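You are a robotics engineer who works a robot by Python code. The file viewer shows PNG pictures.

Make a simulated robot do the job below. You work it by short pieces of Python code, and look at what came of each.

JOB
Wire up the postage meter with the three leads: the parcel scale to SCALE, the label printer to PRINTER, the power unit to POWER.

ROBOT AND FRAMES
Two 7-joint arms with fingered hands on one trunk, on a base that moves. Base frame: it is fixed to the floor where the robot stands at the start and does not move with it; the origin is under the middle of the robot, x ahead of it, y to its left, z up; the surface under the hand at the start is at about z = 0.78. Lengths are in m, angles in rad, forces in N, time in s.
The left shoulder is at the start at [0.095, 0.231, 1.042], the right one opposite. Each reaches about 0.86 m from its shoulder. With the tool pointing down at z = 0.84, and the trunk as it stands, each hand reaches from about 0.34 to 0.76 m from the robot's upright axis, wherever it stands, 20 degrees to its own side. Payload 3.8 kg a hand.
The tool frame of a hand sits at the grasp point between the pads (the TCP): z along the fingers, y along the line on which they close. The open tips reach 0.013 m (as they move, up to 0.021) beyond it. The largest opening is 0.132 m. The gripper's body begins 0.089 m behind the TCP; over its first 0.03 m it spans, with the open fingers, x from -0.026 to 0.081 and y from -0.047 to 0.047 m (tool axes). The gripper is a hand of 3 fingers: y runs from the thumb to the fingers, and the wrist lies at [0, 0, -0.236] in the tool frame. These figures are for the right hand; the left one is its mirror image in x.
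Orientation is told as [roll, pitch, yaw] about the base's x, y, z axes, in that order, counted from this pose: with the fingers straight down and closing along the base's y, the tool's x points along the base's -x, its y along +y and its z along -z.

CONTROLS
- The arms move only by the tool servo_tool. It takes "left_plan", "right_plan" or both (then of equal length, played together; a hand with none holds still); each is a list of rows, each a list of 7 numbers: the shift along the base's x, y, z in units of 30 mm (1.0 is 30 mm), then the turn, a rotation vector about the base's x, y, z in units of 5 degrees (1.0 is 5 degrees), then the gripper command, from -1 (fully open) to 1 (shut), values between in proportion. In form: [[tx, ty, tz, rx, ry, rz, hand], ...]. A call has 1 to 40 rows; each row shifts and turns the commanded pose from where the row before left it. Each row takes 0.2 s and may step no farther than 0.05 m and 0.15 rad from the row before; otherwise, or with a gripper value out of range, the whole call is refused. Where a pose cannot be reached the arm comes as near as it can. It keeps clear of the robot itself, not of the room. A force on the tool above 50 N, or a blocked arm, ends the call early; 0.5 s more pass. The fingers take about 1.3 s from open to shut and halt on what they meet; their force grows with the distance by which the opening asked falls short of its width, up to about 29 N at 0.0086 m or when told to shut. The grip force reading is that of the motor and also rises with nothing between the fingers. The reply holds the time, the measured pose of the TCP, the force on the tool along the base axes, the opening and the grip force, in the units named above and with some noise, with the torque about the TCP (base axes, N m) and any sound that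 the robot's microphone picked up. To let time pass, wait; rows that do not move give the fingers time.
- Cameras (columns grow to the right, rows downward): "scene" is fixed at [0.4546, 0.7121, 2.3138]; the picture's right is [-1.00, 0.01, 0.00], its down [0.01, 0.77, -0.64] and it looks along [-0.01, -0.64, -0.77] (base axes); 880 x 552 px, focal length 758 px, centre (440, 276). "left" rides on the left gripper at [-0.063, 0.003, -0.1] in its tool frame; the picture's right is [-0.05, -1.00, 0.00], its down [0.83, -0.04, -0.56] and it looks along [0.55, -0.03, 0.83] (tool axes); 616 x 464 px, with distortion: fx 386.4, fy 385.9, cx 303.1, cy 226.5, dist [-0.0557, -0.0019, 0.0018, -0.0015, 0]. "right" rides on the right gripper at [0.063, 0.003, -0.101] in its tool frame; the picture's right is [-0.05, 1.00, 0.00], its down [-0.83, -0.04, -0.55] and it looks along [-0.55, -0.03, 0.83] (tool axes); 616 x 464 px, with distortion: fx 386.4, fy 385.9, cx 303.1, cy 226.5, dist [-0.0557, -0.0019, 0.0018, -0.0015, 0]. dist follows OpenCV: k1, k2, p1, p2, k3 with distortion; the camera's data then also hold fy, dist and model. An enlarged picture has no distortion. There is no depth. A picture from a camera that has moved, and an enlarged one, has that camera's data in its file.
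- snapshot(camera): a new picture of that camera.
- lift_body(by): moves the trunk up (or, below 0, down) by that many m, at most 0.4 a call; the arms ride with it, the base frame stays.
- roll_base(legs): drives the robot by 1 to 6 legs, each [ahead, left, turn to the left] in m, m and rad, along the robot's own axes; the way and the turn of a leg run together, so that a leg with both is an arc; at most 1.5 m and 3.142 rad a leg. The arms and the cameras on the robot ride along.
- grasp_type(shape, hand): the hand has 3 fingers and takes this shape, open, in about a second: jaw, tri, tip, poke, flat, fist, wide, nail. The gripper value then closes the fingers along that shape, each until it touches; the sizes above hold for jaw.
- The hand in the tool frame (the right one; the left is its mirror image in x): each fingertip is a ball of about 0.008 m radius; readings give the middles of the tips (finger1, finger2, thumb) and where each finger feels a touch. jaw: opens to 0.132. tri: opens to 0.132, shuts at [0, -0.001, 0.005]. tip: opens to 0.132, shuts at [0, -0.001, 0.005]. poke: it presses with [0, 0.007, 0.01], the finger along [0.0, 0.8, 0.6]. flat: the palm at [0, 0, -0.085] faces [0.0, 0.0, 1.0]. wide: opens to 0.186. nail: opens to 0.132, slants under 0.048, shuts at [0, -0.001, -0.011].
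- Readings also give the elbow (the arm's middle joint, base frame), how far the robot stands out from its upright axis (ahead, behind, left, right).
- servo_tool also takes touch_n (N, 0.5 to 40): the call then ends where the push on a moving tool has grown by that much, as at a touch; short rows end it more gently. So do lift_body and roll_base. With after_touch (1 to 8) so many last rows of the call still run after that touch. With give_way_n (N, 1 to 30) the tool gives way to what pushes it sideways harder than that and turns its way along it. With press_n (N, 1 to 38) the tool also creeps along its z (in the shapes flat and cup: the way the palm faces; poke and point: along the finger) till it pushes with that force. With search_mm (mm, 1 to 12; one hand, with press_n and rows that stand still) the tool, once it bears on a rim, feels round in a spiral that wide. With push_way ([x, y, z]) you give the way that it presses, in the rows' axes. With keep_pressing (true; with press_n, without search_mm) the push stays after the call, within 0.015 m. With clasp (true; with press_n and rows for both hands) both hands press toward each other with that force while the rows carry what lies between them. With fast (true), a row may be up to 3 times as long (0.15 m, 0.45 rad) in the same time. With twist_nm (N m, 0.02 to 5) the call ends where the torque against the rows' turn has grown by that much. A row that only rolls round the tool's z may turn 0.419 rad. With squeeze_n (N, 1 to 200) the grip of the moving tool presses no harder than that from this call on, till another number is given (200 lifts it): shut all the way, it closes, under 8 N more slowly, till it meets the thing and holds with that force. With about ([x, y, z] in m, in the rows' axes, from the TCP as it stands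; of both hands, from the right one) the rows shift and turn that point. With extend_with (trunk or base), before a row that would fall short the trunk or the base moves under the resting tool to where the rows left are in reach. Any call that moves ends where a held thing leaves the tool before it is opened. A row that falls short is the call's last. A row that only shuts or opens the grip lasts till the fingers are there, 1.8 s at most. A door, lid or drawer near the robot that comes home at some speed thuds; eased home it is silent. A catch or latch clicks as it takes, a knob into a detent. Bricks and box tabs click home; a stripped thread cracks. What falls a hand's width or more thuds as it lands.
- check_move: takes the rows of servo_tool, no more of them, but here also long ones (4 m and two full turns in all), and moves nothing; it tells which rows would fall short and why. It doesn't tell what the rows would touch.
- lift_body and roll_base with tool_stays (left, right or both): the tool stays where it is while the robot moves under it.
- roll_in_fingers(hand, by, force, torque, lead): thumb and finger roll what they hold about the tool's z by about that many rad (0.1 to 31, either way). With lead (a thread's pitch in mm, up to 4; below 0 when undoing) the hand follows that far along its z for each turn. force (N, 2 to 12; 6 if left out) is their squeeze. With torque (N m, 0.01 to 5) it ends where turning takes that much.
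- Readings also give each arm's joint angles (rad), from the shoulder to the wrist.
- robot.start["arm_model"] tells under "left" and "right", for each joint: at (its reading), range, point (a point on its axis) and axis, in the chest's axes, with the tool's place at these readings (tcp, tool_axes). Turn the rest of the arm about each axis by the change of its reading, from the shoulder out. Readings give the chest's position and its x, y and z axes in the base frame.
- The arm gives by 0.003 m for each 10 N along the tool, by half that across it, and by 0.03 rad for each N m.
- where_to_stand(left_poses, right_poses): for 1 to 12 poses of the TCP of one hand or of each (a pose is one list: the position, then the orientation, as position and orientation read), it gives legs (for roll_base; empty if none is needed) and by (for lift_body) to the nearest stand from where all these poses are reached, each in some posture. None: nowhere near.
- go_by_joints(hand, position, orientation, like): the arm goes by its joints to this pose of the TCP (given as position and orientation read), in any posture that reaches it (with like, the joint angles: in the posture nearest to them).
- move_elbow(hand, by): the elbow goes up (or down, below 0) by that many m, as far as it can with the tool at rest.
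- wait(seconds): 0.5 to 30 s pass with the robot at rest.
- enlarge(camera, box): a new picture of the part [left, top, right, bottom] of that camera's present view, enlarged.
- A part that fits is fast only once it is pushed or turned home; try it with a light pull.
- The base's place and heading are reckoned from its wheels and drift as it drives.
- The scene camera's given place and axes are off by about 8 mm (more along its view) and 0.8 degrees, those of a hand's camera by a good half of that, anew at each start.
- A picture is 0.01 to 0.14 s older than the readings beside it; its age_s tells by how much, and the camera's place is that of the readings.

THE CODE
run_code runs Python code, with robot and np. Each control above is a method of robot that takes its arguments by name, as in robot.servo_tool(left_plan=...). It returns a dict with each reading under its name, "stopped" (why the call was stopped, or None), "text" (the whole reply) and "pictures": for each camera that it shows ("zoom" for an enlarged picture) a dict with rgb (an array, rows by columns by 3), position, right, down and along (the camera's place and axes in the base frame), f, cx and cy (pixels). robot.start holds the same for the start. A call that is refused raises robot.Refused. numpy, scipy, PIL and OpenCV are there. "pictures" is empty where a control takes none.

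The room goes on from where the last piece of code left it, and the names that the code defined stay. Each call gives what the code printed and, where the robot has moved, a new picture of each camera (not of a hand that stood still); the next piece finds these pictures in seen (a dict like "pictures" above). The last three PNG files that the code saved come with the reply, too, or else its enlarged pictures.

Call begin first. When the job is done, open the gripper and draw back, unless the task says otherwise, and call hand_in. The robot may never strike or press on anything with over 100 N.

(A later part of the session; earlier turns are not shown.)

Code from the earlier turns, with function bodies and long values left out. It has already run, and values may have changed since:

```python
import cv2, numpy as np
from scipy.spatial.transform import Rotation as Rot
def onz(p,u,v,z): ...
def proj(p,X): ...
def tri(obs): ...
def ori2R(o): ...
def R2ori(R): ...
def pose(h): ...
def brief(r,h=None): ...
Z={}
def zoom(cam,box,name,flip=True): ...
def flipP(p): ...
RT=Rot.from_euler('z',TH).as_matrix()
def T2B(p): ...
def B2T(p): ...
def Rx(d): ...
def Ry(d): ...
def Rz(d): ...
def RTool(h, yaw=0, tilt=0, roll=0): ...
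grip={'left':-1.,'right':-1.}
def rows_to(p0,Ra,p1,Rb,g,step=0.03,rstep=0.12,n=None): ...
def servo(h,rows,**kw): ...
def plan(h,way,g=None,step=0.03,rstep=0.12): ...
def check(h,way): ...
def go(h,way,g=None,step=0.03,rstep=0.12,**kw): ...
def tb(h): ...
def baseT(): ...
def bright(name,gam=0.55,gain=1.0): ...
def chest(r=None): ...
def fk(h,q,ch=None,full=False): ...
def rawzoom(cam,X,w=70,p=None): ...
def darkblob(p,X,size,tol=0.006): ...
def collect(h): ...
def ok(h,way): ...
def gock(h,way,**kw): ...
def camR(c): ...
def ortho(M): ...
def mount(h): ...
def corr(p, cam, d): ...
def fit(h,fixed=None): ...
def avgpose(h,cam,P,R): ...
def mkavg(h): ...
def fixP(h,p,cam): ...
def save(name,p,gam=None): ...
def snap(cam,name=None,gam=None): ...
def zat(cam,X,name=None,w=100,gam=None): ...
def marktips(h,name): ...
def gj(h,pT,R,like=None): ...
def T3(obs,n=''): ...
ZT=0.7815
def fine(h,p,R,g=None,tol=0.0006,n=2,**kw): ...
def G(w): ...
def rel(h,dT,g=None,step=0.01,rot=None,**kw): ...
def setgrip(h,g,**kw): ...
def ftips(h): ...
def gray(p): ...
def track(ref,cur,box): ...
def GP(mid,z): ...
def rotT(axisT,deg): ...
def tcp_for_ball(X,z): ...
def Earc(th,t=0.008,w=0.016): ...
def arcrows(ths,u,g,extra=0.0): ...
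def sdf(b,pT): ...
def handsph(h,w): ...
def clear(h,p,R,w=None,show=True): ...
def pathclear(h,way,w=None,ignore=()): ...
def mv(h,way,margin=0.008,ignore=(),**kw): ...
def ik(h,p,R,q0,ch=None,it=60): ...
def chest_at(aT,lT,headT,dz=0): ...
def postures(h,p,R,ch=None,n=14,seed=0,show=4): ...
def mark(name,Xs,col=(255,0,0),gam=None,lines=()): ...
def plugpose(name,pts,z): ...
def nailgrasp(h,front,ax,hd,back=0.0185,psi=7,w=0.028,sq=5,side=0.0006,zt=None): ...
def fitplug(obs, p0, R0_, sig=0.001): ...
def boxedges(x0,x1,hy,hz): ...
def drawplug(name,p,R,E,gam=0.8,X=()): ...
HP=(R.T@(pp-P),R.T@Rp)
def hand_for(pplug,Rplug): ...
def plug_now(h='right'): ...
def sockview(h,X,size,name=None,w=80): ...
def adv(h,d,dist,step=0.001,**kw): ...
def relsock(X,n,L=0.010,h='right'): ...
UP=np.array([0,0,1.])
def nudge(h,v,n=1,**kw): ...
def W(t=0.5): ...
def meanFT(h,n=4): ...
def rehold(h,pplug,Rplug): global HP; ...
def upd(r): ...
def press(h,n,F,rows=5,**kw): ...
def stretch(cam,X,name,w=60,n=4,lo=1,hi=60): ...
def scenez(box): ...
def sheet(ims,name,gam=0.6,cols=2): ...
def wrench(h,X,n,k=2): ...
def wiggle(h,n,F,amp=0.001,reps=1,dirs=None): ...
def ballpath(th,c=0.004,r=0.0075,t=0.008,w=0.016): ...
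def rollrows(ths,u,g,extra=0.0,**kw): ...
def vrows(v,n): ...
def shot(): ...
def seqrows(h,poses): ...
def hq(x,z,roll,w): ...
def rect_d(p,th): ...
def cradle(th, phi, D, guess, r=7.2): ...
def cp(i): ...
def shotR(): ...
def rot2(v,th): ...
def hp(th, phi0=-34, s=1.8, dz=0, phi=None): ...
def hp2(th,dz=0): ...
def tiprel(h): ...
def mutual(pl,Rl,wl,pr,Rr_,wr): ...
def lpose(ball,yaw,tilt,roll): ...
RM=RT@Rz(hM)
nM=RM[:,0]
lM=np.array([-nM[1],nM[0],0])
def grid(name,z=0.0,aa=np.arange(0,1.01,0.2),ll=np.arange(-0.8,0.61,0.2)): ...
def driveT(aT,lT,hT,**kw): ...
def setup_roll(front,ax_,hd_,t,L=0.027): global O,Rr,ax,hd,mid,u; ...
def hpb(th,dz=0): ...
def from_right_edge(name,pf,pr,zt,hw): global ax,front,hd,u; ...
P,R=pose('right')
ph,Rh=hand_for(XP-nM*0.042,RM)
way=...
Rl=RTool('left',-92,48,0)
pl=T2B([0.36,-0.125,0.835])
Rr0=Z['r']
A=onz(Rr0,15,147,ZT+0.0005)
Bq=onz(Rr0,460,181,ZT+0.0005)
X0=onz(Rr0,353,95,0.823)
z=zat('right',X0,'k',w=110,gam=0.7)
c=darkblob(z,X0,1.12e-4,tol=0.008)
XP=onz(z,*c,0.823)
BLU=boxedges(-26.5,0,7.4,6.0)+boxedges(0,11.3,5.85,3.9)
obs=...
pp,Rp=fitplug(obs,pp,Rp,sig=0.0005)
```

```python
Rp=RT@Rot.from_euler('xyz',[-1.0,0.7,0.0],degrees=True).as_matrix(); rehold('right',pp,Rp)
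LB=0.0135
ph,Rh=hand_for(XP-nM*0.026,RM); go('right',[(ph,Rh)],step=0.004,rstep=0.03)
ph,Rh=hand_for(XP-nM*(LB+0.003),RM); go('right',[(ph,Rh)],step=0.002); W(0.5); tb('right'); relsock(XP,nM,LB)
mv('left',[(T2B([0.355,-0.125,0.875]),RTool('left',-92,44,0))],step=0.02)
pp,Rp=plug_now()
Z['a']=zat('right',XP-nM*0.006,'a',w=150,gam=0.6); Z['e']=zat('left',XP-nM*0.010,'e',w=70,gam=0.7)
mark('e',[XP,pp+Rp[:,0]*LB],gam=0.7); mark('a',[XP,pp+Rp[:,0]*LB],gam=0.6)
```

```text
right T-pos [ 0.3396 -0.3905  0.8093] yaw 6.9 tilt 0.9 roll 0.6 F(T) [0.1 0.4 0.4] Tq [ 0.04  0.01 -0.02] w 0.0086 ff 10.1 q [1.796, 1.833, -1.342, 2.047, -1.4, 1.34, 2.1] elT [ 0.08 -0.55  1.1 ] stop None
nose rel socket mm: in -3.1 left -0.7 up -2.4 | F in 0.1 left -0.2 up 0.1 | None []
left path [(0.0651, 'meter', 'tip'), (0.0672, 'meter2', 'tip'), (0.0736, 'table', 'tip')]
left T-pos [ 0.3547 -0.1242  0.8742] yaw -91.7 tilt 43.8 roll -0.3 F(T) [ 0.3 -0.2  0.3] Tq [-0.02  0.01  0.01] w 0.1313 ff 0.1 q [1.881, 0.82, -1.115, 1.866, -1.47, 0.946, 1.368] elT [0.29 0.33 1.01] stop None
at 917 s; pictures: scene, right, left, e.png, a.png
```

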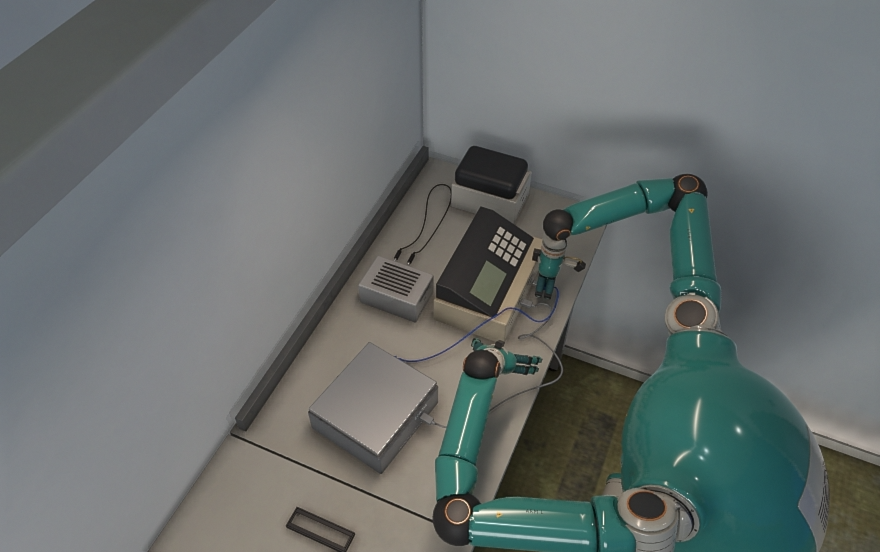

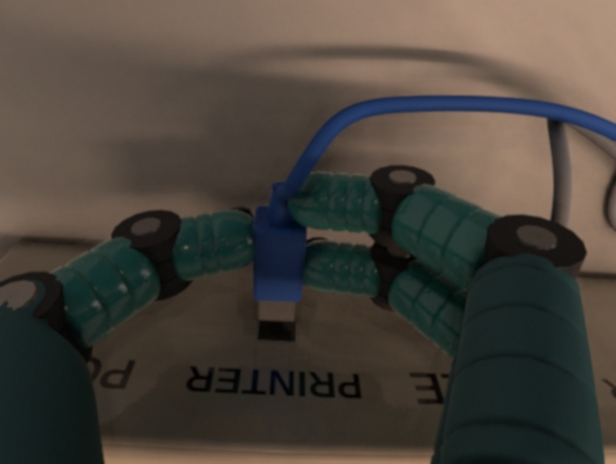

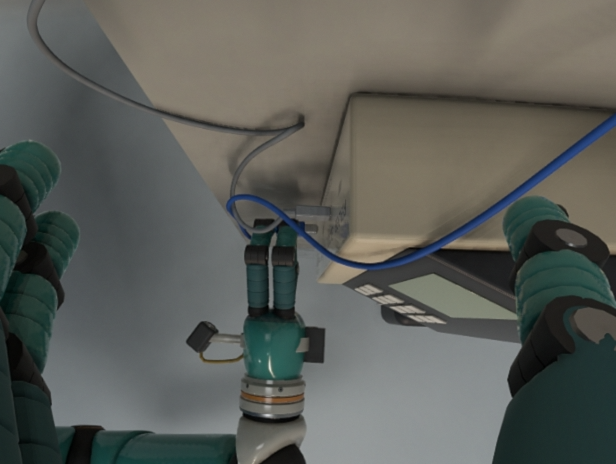

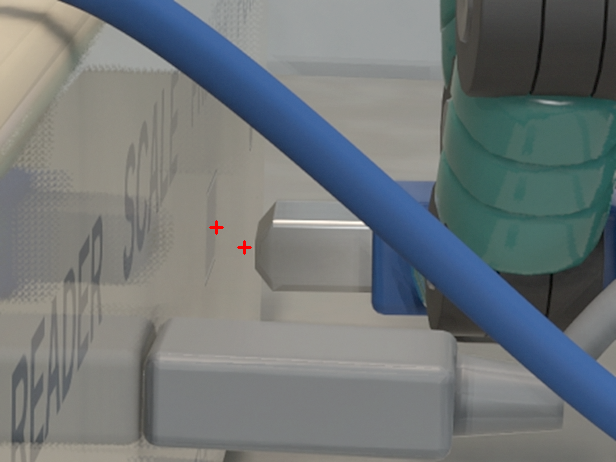

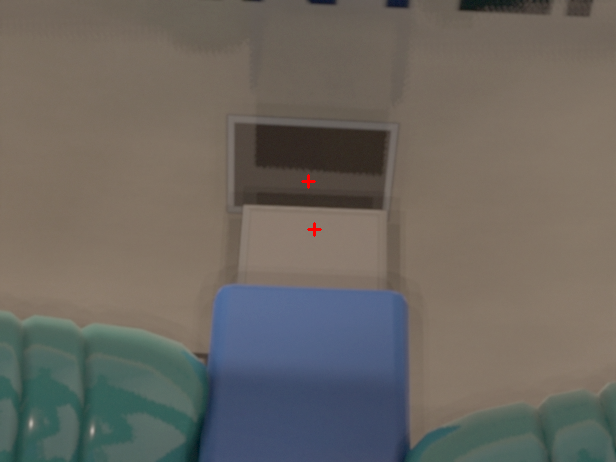

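```python
nudge('right',lM*0.0004+UP*0.002+nM*0.0025,n=3); W(0.5); relsock(XP,nM,LB)
Z['a']=zat('right',XP-nM*0.004,'a',w=130,gam=0.6); Z['e']=zat('left',XP-nM*0.006,'e',w=70,gam=0.7)
```

```text
nose rel socket mm: in -1.8 left -0.6 up 1.7 | F in -0.1 left 0.3 up -0.2 | None []
at 919 s; pictures: scene, a.png, e.png
```

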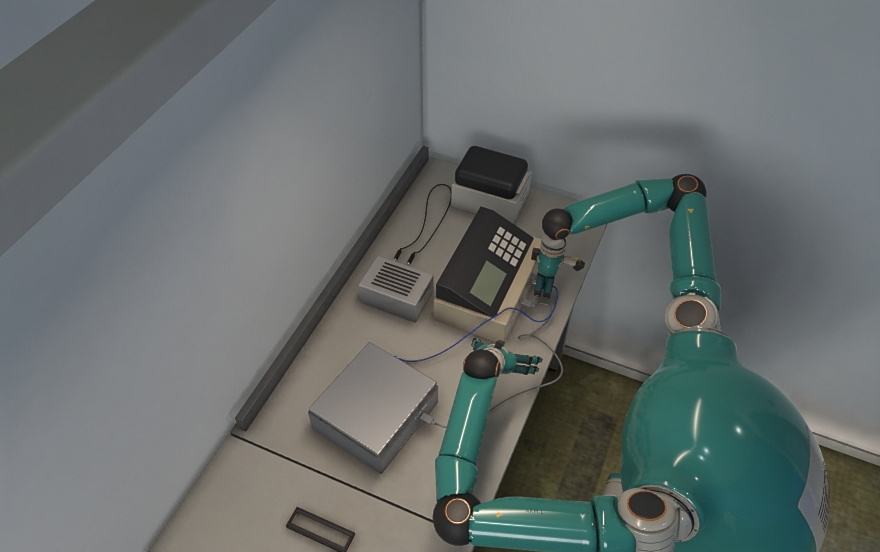

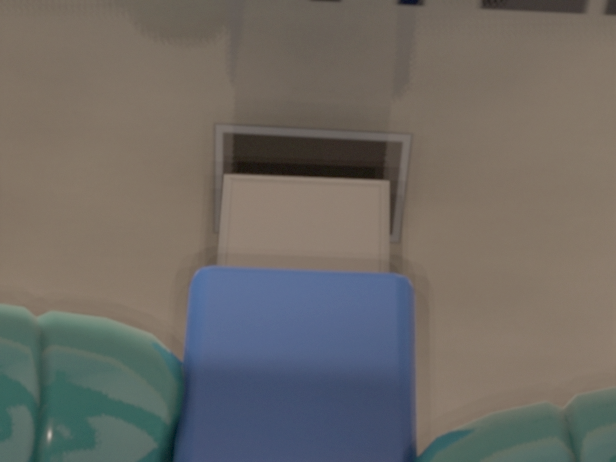

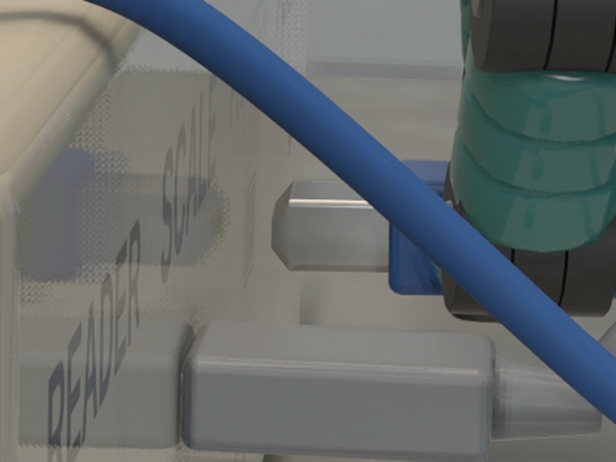

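```python
nudge('right',-UP*0.0003-lM*0.0002+nM*0.001,n=1)
adv('right',nM,0.010,step=0.0005,touch_n=3); W(0.5); relsock(XP,nM,LB)
press('right',nM,3.5,rows=6); relsock(XP,nM,LB); wrench('right',XP,nM)
Z['a']=zat('right',XP-nM*0.004,'a',w=150,gam=0.6); Z['e']=zat('left',XP-nM*0.006,'e',w=70,gam=0.7)
```

```text
nose rel socket mm: in 7.0 left -0.8 up 0.8 | F in -0.4 left 0.1 up -0.1 | None []
nose rel socket mm: in 7.7 left -0.9 up 0.6 | F in -2.7 left -0.1 up -0.1 | None []
at mouth F(in,left,up) [-3.7 -0.1  0.3] T [-0.032 -0.006  0.015]
at 926 s; pictures: scene, right, a.png, e.png
```

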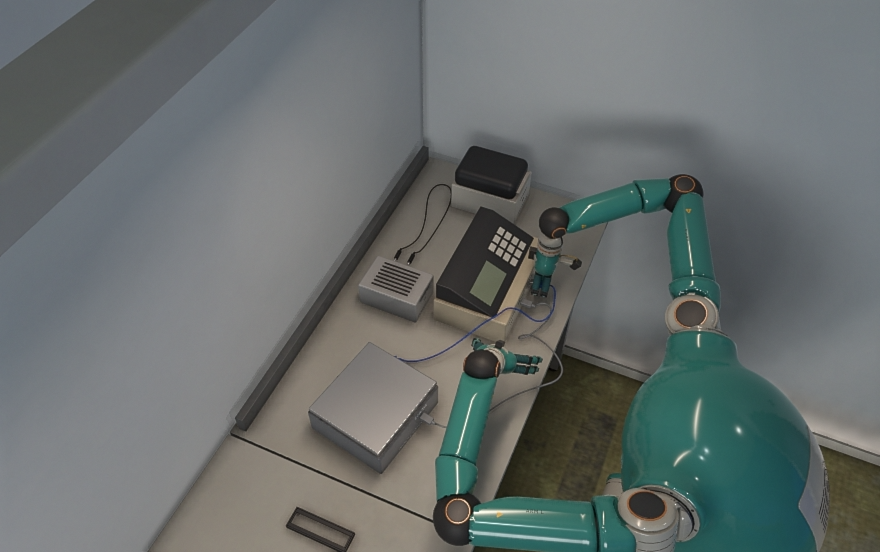

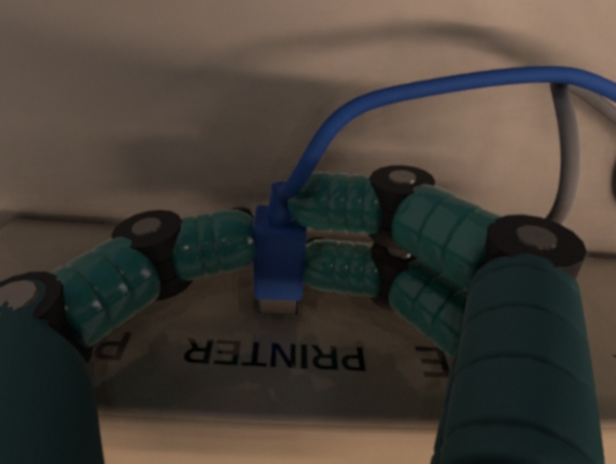

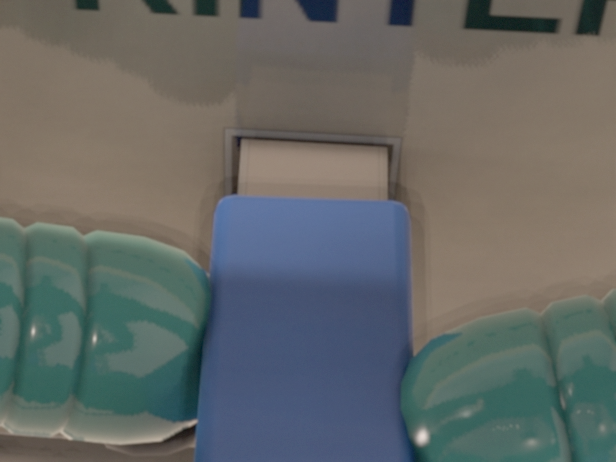

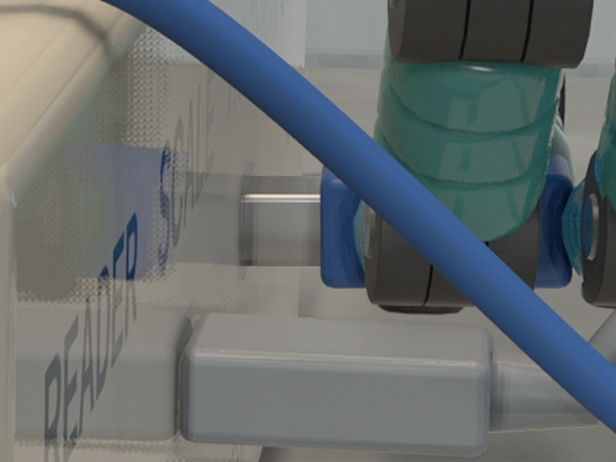

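```python
setgrip('right',1,squeeze_n=14); setgrip('right',1,squeeze_n=18); wrench('right',XP,nM); ftips('right')
wiggle('right',nM,8,amp=0.001); relsock(XP,nM,LB); wrench('right',XP,nM); tb('right')
Z['a']=zat('right',XP-nM*0.012,'a',w=200,gam=0.6); Z['e']=zat('left',XP-nM*0.010,'e',w=70,gam=0.7)
```

```text
at mouth F(in,left,up) [-3.3 -0.3  0.2] T [ 0.003  0.026 -0.025]
[[0.0122, 0.0097, -0.0103], [-0.012, 0.0122, -0.0109], [-0.0001, -0.0146, -0.0125]] ['right_touch: [[0.0105, 0.0045, -0.0116], [-0.0089, 0.0064, -0.0081], [-0.0024, -0.008, -0.0094]]']
nose rel socket mm: in 9.9 left -0.7 up -0.2 | F in -8.0 left -0.2 up 0.2 | None []
at mouth F(in,left,up) [-8.1 -0.4  0.9] T [-0.005  0.021  0.012]
right T-pos [ 0.3525 -0.3906  0.8115] yaw 6.9 tilt 0.9 roll 0.6 F(T) [-8.  -0.3  2.2] Tq [-0.02 -0.08  0.01] w 0.0069 ff 17.7 q [1.796, 1.792, -1.328, 1.99, -1.398, 1.363, 2.086] elT [ 0.1  -0.54  1.1 ] stop None
at 932 s; pictures: scene, right, a.png, e.png
```

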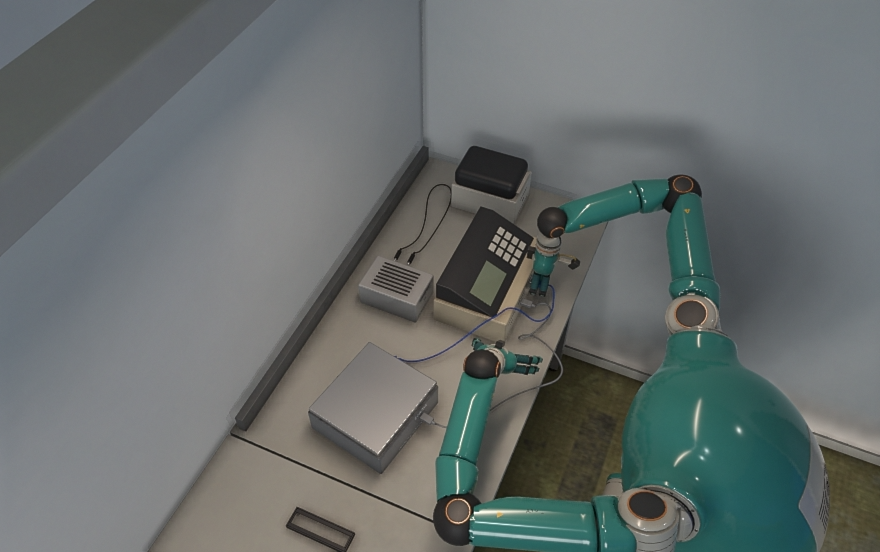

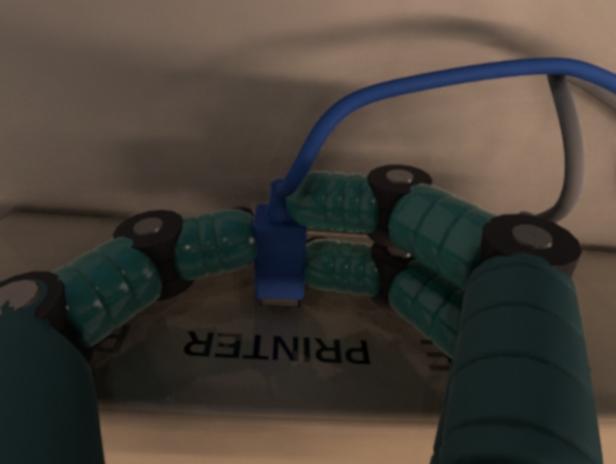

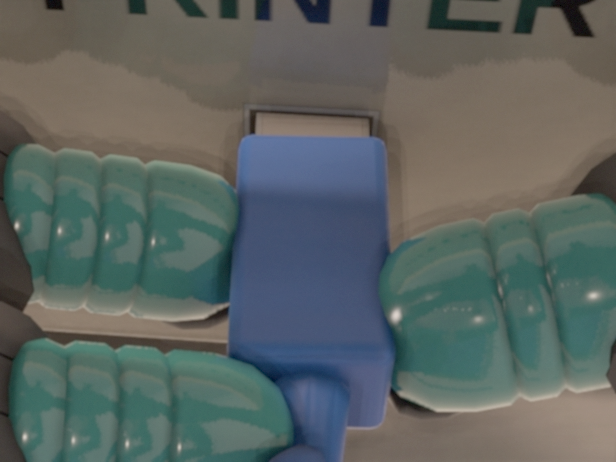

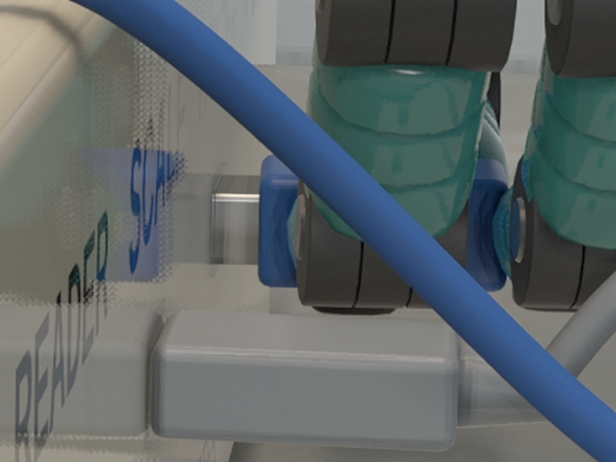

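```python
def turn_about(h,X,rvdeg,n=3):
    p,R=pose(h); Q=Rot.from_rotvec(np.radians(rvdeg)).as_matrix()
    return servo(h,rows_to(p,R,X+Q@(p-X),Q@R,grip[h],n=n))
turn_about('right',XP,np.array([0,0,-1.5])); wrench('right',XP,nM)
wiggle('right',nM,11,amp=0.001); relsock(XP,nM,LB); wrench('right',XP,nM); tb('right')
Z['a']=zat('right',XP-nM*0.012,'a',w=200,gam=0.6); Z['e']=zat('left',XP-nM*0.010,'e',w=70,gam=0.7)
```

```text
at mouth F(in,left,up) [-8.7 -1.4  0.5] T [0.023 0.026 0.015]
>> ['heard: snap']
nose rel socket mm: in 16.2 left 0.0 up -0.5 | F in -10.0 left 1.6 up 0.0 | None ['heard: snap']
at mouth F(in,left,up) [-10.8   0.3  -0.7] T [ 0.027  0.003 -0.011]
right T-pos [ 0.3588 -0.3891  0.8114] yaw 5.4 tilt 0.8 roll 0.9 F(T) [-10.2   0.1   0.5] Tq [ 0.01 -0.12 -0.01] w 0.0069 ff 17.5 q [1.794, 1.775, -1.323, 1.969, -1.398, 1.368, 2.108] elT [ 0.11 -0.55  1.1 ] stop None
at 938 s; pictures: scene, right, a.png, e.png
```

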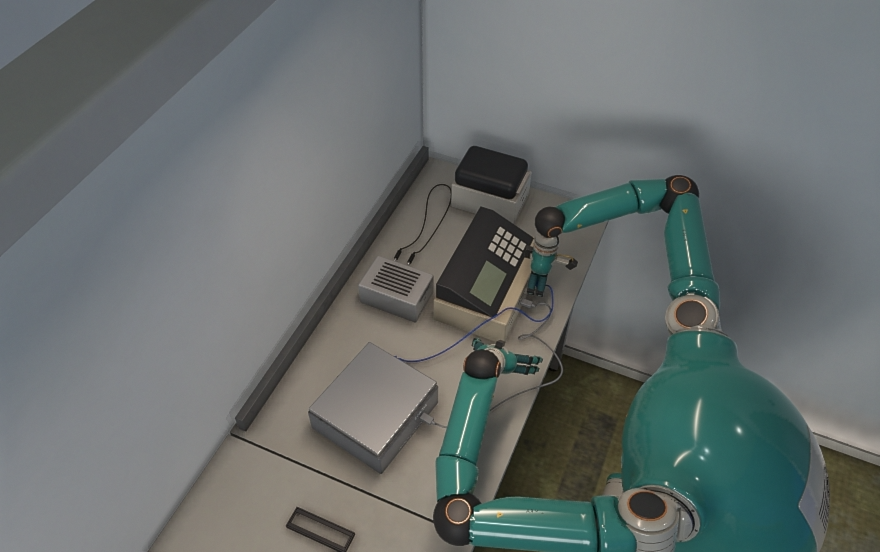

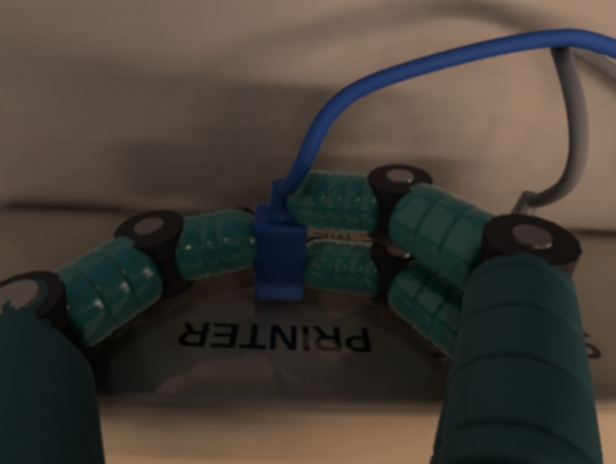

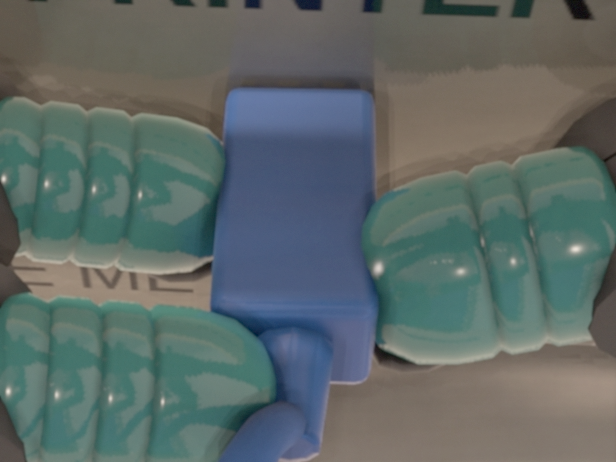

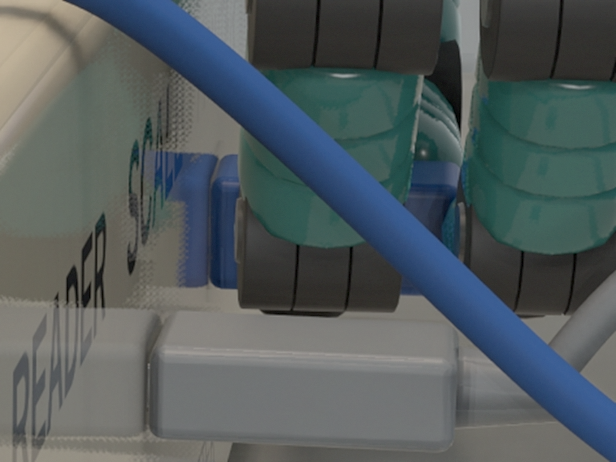

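```python
def finish(h,X,n,L,w=0.024,back=0.002,F=9):
    press(h,-n,2.5,rows=12); relsock(X,n,L,h); wrench(h,X,n)
    press(h,n,F,rows=8); relsock(X,n,L,h)
    press(h,n,1,rows=5); wrench(h,X,n)
    setgrip(h,G(w-0.006)); nudge(h,-n*back,n=2); setgrip(h,G(w)); tb(h); ftips(h)
finish('right',XP,nM,LB)
nudge('right',-nM*0.002+UP*0.012,n=4,touch_n=3); tb('right'); nudge('right',UP*0.05,n=10,touch_n=3); tb('right')
Z['a']=zat('right',XP-nM*0.012,'a',w=150,gam=0.6); Z['e']=zat('left',XP-nM*0.016,'e',w=90,gam=0.7)
```

```text
nose rel socket mm: in 14.0 left -0.8 up -0.2 | F in 2.9 left -0.5 up -1.1 | None []
at mouth F(in,left,up) [ 3.  -0.4 -1. ] T [0.009 0.034 0.008]
nose rel socket mm: in 16.6 left 0.9 up 1.0 | F in -8.2 left -0.3 up -0.1 | None []
at mouth F(in,left,up) [-0.4 -0.1 -0. ] T [-0.007  0.028 -0.033]
right T-pos [ 0.3574 -0.3888  0.8117] yaw 5.6 tilt 1.0 roll 0.7 F(T) [ 0.5  0.6 -0.9] Tq [0.01 0.02 0.  ] w 0.0218 ff 0.1 q [1.784, 1.784, -1.311, 1.984, -1.4, 1.365, 2.114] elT [ 0.1  -0.55  1.1 ] stop None
[[0.0124, 0.0201, -0.0113], [-0.0125, 0.0197, -0.0112], [-0.0005, -0.021, -0.0118]] []
right T-pos [ 0.355  -0.3908  0.8237] yaw 5.4 tilt 1.1 roll 0.6 F(T) [ 0.   0.1 -0.1] Tq [ 0.04  0.01 -0.02] w 0.0218 ff 0.0 q [1.798, 1.798, -1.292, 1.988, -1.382, 1.395, 2.108] elT [ 0.1  -0.55  1.1 ] stop None
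right T-pos [ 0.353  -0.3898  0.8729] yaw 5.4 tilt 1.1 roll 0.6 F(T) [-0.4 -0.8 -0.3] Tq [ 0.04 -0.   -0.02] w 0.0218 ff 0.0 q [1.862, 1.813, -1.215, 1.963, -1.316, 1.527, 2.1] elT [ 0.09 -0.54  1.11] stop None
at 952 s; pictures: scene, right, a.png, e.png
```

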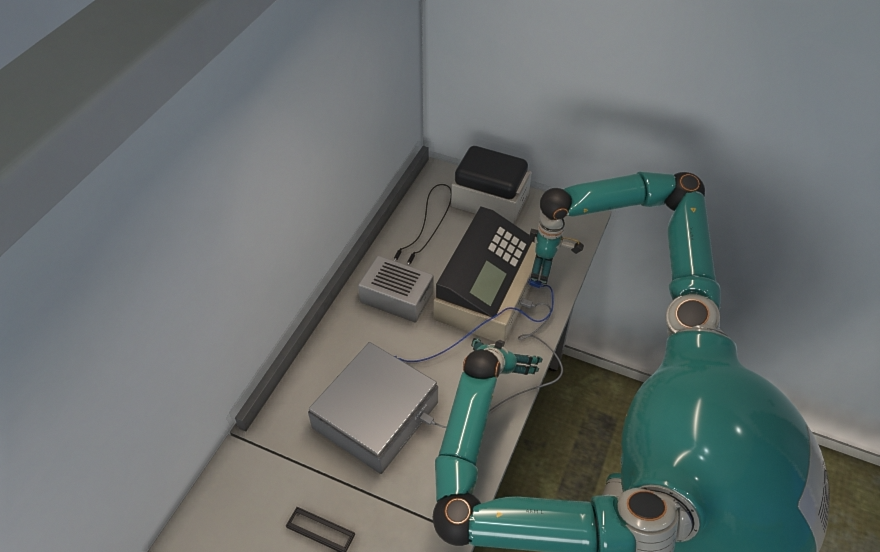

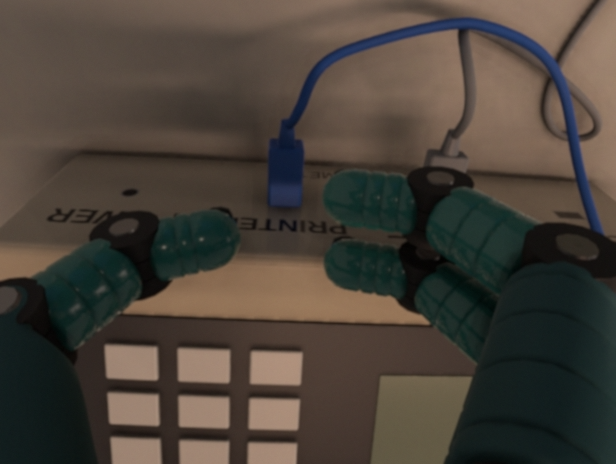

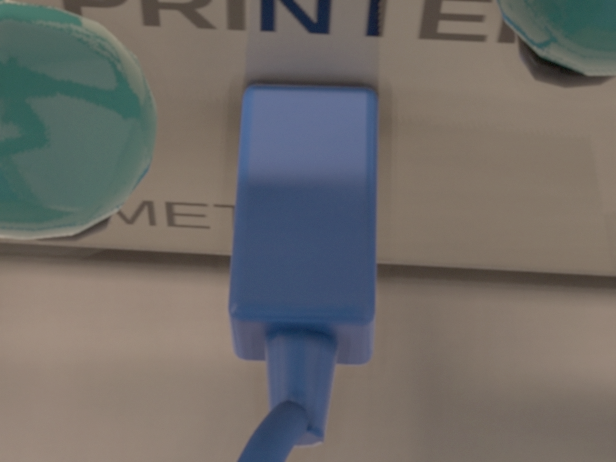

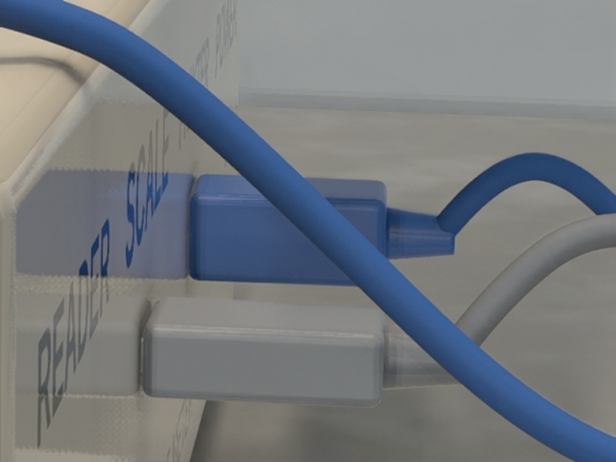

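```python
mv('left',[(T2B([0.34,0.0,0.96]),RTool('left',-80,35,0)),(T2B([0.36,0.15,0.98]),RTool('left',-70,30,0))],step=0.025)
mv('right',[(T2B([0.345,-0.39,0.95]),None)],step=0.02); setgrip('right',G(0.08))
mv('right',[(T2B([0.40,-0.25,1.02]),RTool('right',20,10)),(T2B([0.52,-0.12,0.96]),RTool('right',25,10))],step=0.025)
Z['r']=snap('right','r'); Z['a']=zat('right',T2B([0.63,-0.06,0.79]),'a',w=200,gam=0.7)
```

```text
left path [(0.0656, 'meter', 'tip'), (0.0692, 'meter2', 'tip'), (0.0744, 'table', 'tip')]
left T-pos [0.3586 0.1525 0.9806] yaw -70.1 tilt 30.0 roll -0.2 F(T) [ 0.4 -0.1  0. ] Tq [0.   0.   0.02] w 0.1313 ff 0.2 q [1.899, 1.552, -0.883, 2.068, -1.117, 1.309, 1.381] elT [0.15 0.49 1.1 ] stop None
right path [(0.0085, 'meter', 'tip'), (0.0482, 'meter2', 'mid'), (0.0804, 'meter3', 'box')]
right T-pos [ 0.3457 -0.3908  0.9495] yaw 5.5 tilt 1.1 roll 0.9 F(T) [-0.  -0.7  1.2] Tq [-0.    0.01 -0.03] w 0.0218 ff 0.1 q [1.962, 1.812, -1.075, 1.892, -1.23, 1.754, 2.101] elT [ 0.09 -0.54  1.12] stop None
right path [(0.0327, 'meter3', 'tip'), (0.0663, 'meter2', 'tip'), (0.0729, 'meter', 'tip')]
right T-pos [ 0.5185 -0.1183  0.9597] yaw 24.8 tilt 9.8 roll 0.3 F(T) [-0.4  0.5 -0.2] Tq [ 0.01 -0.   -0.01] w 0.0795 ff 0.1 q [2.185, 0.922, -1.14, 1.326, -1.517, 1.705, 2.063] elT [ 0.29 -0.35  1.11] stop None
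at 962 s; pictures: scene, right, left, r.png, a.png
```

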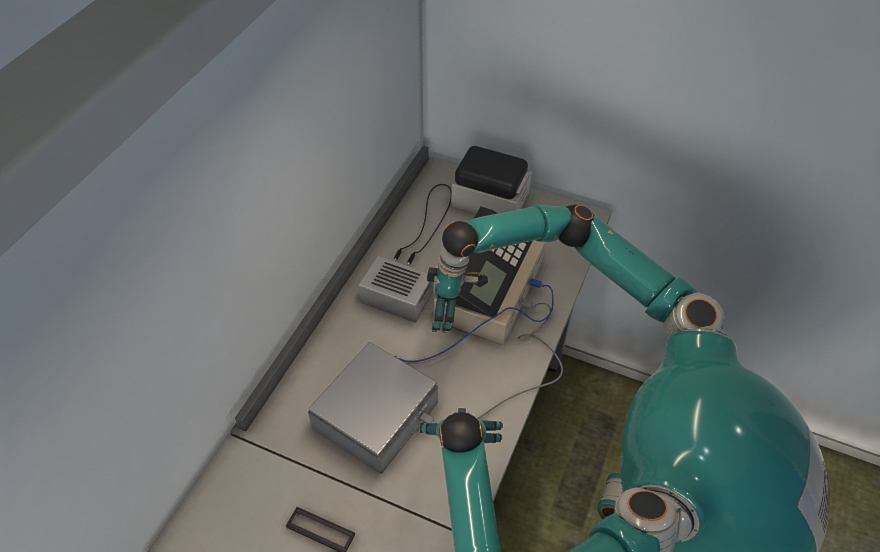

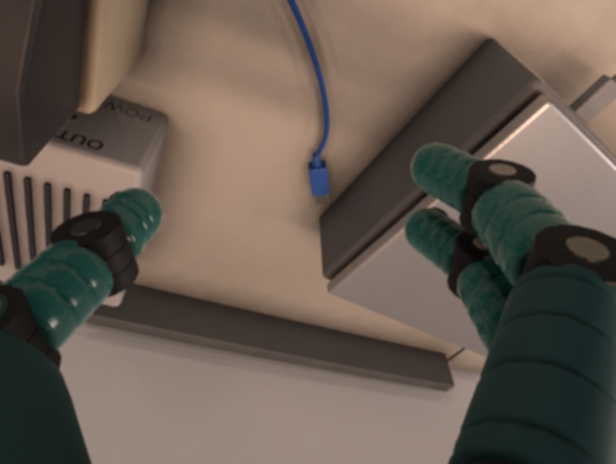

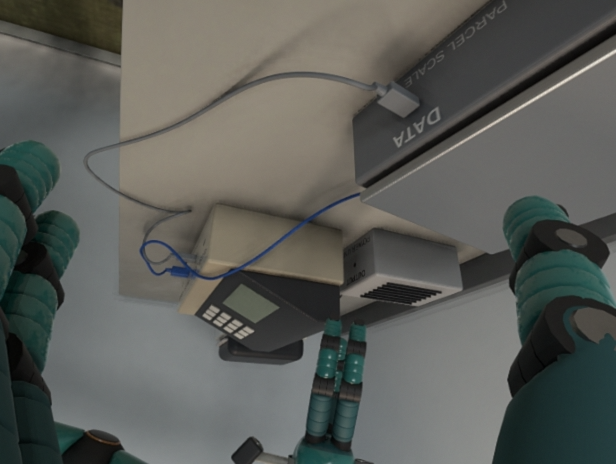

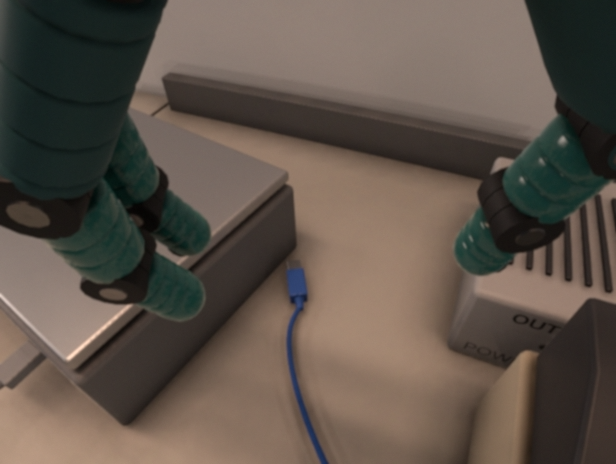

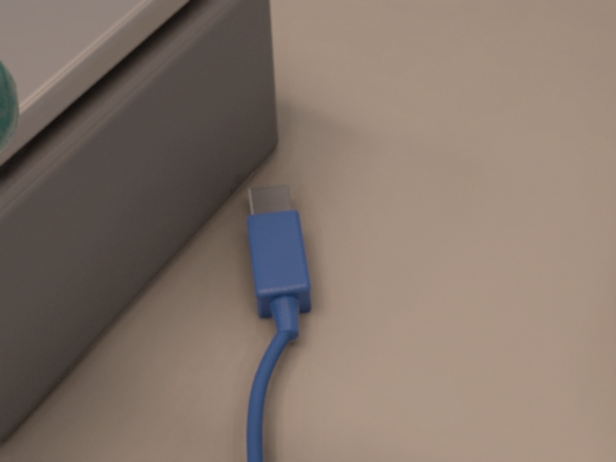

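```python
plugpose('a',[(255,293),(311,290),(248,215),(297,211)],ZT+0.012)
def bluemask(p):
    a=p['rgb'].astype(float); return ((a[...,2]-a[...,0]>18)&(a[...,2]>a[...,1]*1.2)).astype(np.uint8)
from scipy.ndimage import distance_transform_edt as edt, map_coordinates
def trace(p1,pts,others,maskf=bluemask,zs=np.arange(0.783,0.93,0.0005)):
    Ds=[]
    for o in others:
        m=maskf(o); Ds.append(edt(1-m)-edt(m))
    out=[]
    for uv in pts:
        X=np.array([onz(p1,*uv,z) for z in zs]); c=np.zeros(len(zs))
        for o,D in zip(others,Ds):
            q=np.array([proj(o,x) for x in X]); c+=map_coordinates(D,[q[:,1],q[:,0]],order=1,cval=30)
        i=c.argmin(); out.append(X[i]); print(uv,B2T(X[i]),round(c[i],1))
    return np.array(out)
r1=Z['r']
mv('right',[(T2B([0.47,-0.06,0.95]),RTool('right',0,0))],step=0.025)
Z['r2']=snap('right','r2')
m=bluemask(r1); pts=[(float(np.nonzero(m[v,250:350])[0].mean()+250),v) for v in range(315,463,18)]
C=trace(r1,pts,[Z['r2']])
```

```text
front [ 0.6286 -0.0496  0.7935] hd 29.7 len 0.0270 w 0.0148 0.0138
right path [(0.0446, 'meter3', 'mid'), (0.0659, 'scale', 'tip'), (0.0688, 'meter2', 'tip')]
right T-pos [ 0.4699 -0.0592  0.9506] yaw 0.2 tilt 0.2 roll -0.2 F(T) [-0.2  0.6  0.5] Tq [-0.    0.03  0.01] w 0.0795 ff 0.0 q [2.299, 0.784, -1.278, 1.29, -1.358, 1.772, 2.623] elT [ 0.3  -0.3   1.12] stop None
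(294.5, 315) [ 0.59   -0.0664  0.787 ] -2.0
(289.5, 333) [ 0.5734 -0.0695  0.788 ] -1.8
(289.0, 351) [ 0.559  -0.0757  0.7895] -1.9
(291.5, 369) [ 0.546  -0.0835  0.792 ] -2.1
(296.0, 387) [ 0.5346 -0.092   0.794 ] -2.1
(301.0, 405) [ 0.5235 -0.1005  0.798 ] -2.0
(307.5, 423) [ 0.5138 -0.109   0.801 ] -2.1
(314.5, 441) [ 0.5043 -0.1174  0.8065] -2.1
(322.5, 459) [ 0.4957 -0.1256  0.812 ] -2.1
at 963 s; pictures: scene, right, r2.png
```

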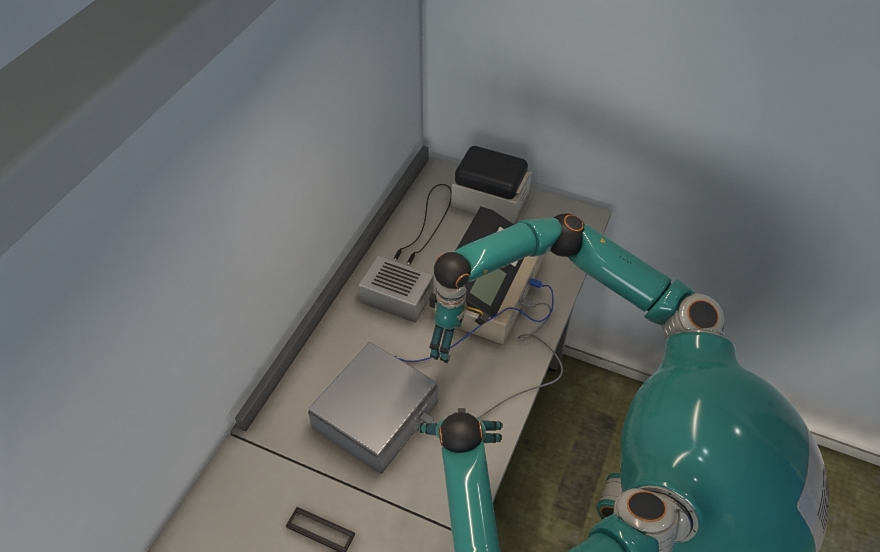

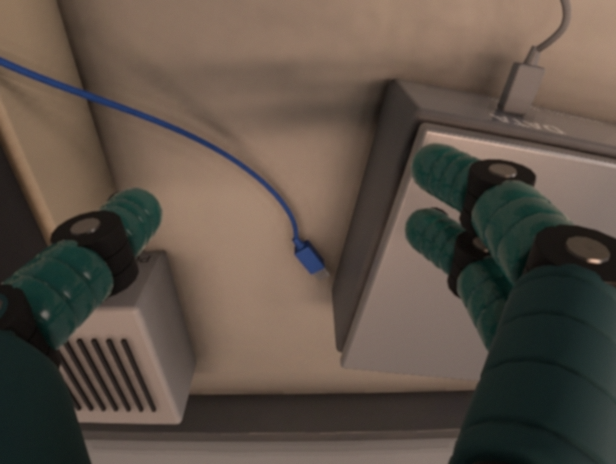

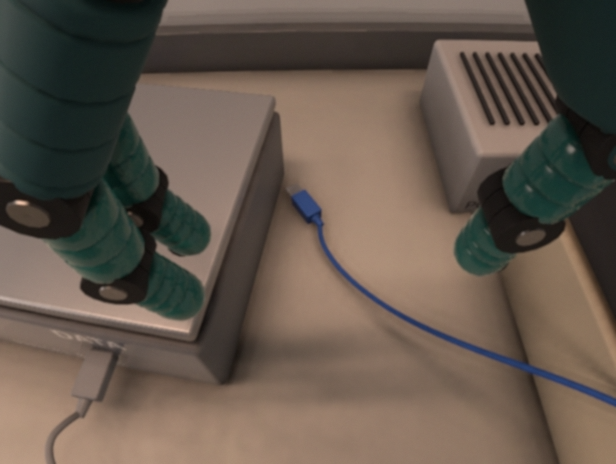

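```python
Z['a']=zat('right',T2B([0.607,-0.06,0.789]),'a',w=90,gam=0.7)
mv('right',[(T2B([0.53,-0.125,0.90]),RTool('right',55,12))],step=0.025)
Z['a2']=zat('right',T2B([0.607,-0.06,0.789]),'a2',w=110,gam=0.7); Z['r']=snap('right','r')
```

```text
right path [(0.0325, 'meter3', 'prox'), (0.043, 'meter2', 'mid'), (0.0518, 'power', 'tip')]
right T-pos [ 0.5305 -0.1262  0.8978] yaw 55.1 tilt 12.1 roll 0.0 F(T) [-0.2  0.4  0.4] Tq [-0.02 -0.02  0.02] w 0.0795 ff 0.0 q [2.089, 0.97, -1.187, 1.337, -1.464, 1.539, 1.473] elT [ 0.29 -0.37  1.07] stop None
at 965 s; pictures: scene, right, a.png, a2.png, r.png
```

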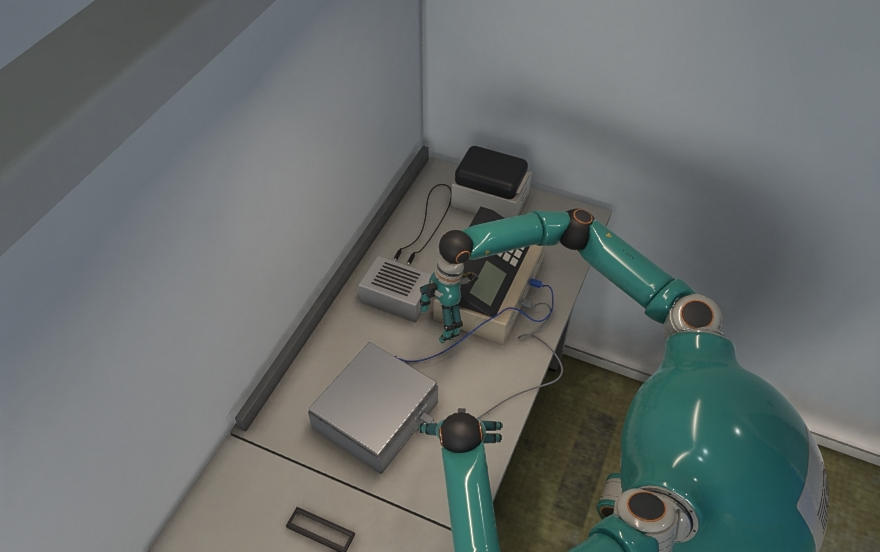

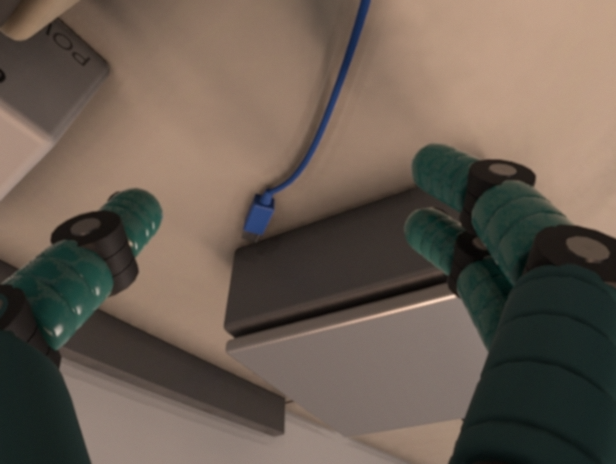

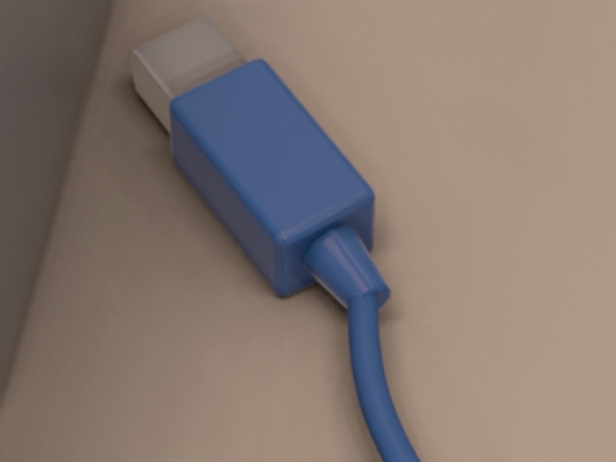

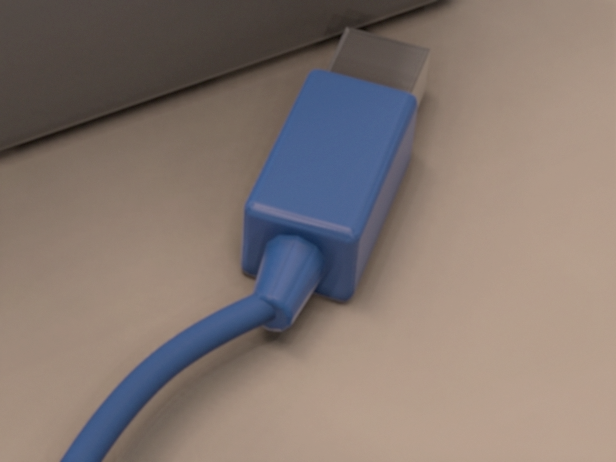

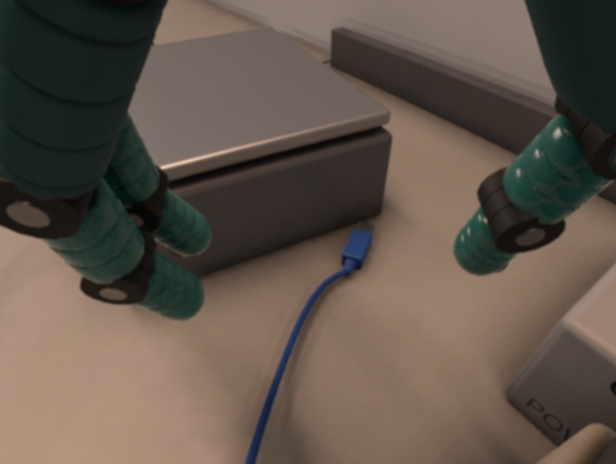

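```python
for a_,b_ in [((172,102),(312,70)),((261,59),(418,96)),((277,240),(247,208)),((375,194),(357,233)),((370,302),(277,313))]:
    X,res=tri([(Z['a'],*a_),(Z['a2'],*b_)]); print(B2T(X),np.round(res,4))
C2=trace(Z['a'],[(363,325),(364,345),(366,370),(373,400),(383,425),(396,450)],[Z['a2']],zs=np.arange(0.781,0.80,0.0002))
```

```text
[ 0.6221 -0.0439  0.796 ] [0.0005 0.0005]
[ 0.6297 -0.0554  0.7953] [0.0003 0.0003]
[ 0.6003 -0.0564  0.7949] [0.0006 0.0006]
[ 0.6065 -0.0687  0.7963] [0.0002 0.0002]
[ 0.5954 -0.0677  0.7888] [0.0002 0.0002]
(363, 325) [ 0.5911 -0.0665  0.7904] -14.9
(364, 345) [ 0.5879 -0.0664  0.7906] -14.9
(366, 370) [ 0.584  -0.0664  0.791 ] -15.1
(373, 400) [ 0.5792 -0.067   0.7916] -15.1
(383, 425) [ 0.5752 -0.0679  0.7922] -15.5
(396, 450) [ 0.5712 -0.0692  0.7928] -15.8
at 965 s; pictures: none, as the robot has not moved
```

```python
mv('right',[(T2B([0.50,-0.10,0.97]),RTool('right',38,0))],step=0.025)
upd(robot.grasp_type(shape='jaw',hand='right')); grip['right']=-1; setgrip('right',G(0.022))
cpn=T2B([0.5235,-0.1005,0.797]); Rc=RTool('right',38,-6)
mv('right',[(cpn+UP*0.06,Rc),(cpn+UP*0.02,Rc)],step=0.015)
Z['a']=zat('right',cpn,'a',w=260,gam=0.7); mark('a',list(C),gam=0.7)
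```

```text
right path [(0.0311, 'meter3', 'prox'), (0.0413, 'meter2', 'mid'), (0.0496, 'power', 'tip')]
right T-pos [ 0.4988 -0.1027  0.9708] yaw 38.2 tilt -0.2 roll 0.0 F(T) [ 0.1  0.2 -0.6] Tq [-0.03 -0.    0.03] w 0.0795 ff 0.2 q [2.297, 0.805, -1.239, 1.141, -1.398, 1.845, 1.801] elT [ 0.3  -0.31  1.12] stop None
right path [(0.0213, 'table', 'tip'), (0.0329, 'scale', 'prox'), (0.0535, 'power', 'prox')]
right T-pos [ 0.5254 -0.0987  0.8171] yaw 37.9 tilt -5.6 roll 0.1 F(T) [-0.3 -1.1  0.7] Tq [-0.02  0.02 -0.01] w 0.0227 ff 0.1 q [2.089, 0.67, -1.335, 1.002, -1.501, 1.681, 1.714] elT [ 0.32 -0.28  1.05] stop None
at 973 s; pictures: scene, right, a.png
```

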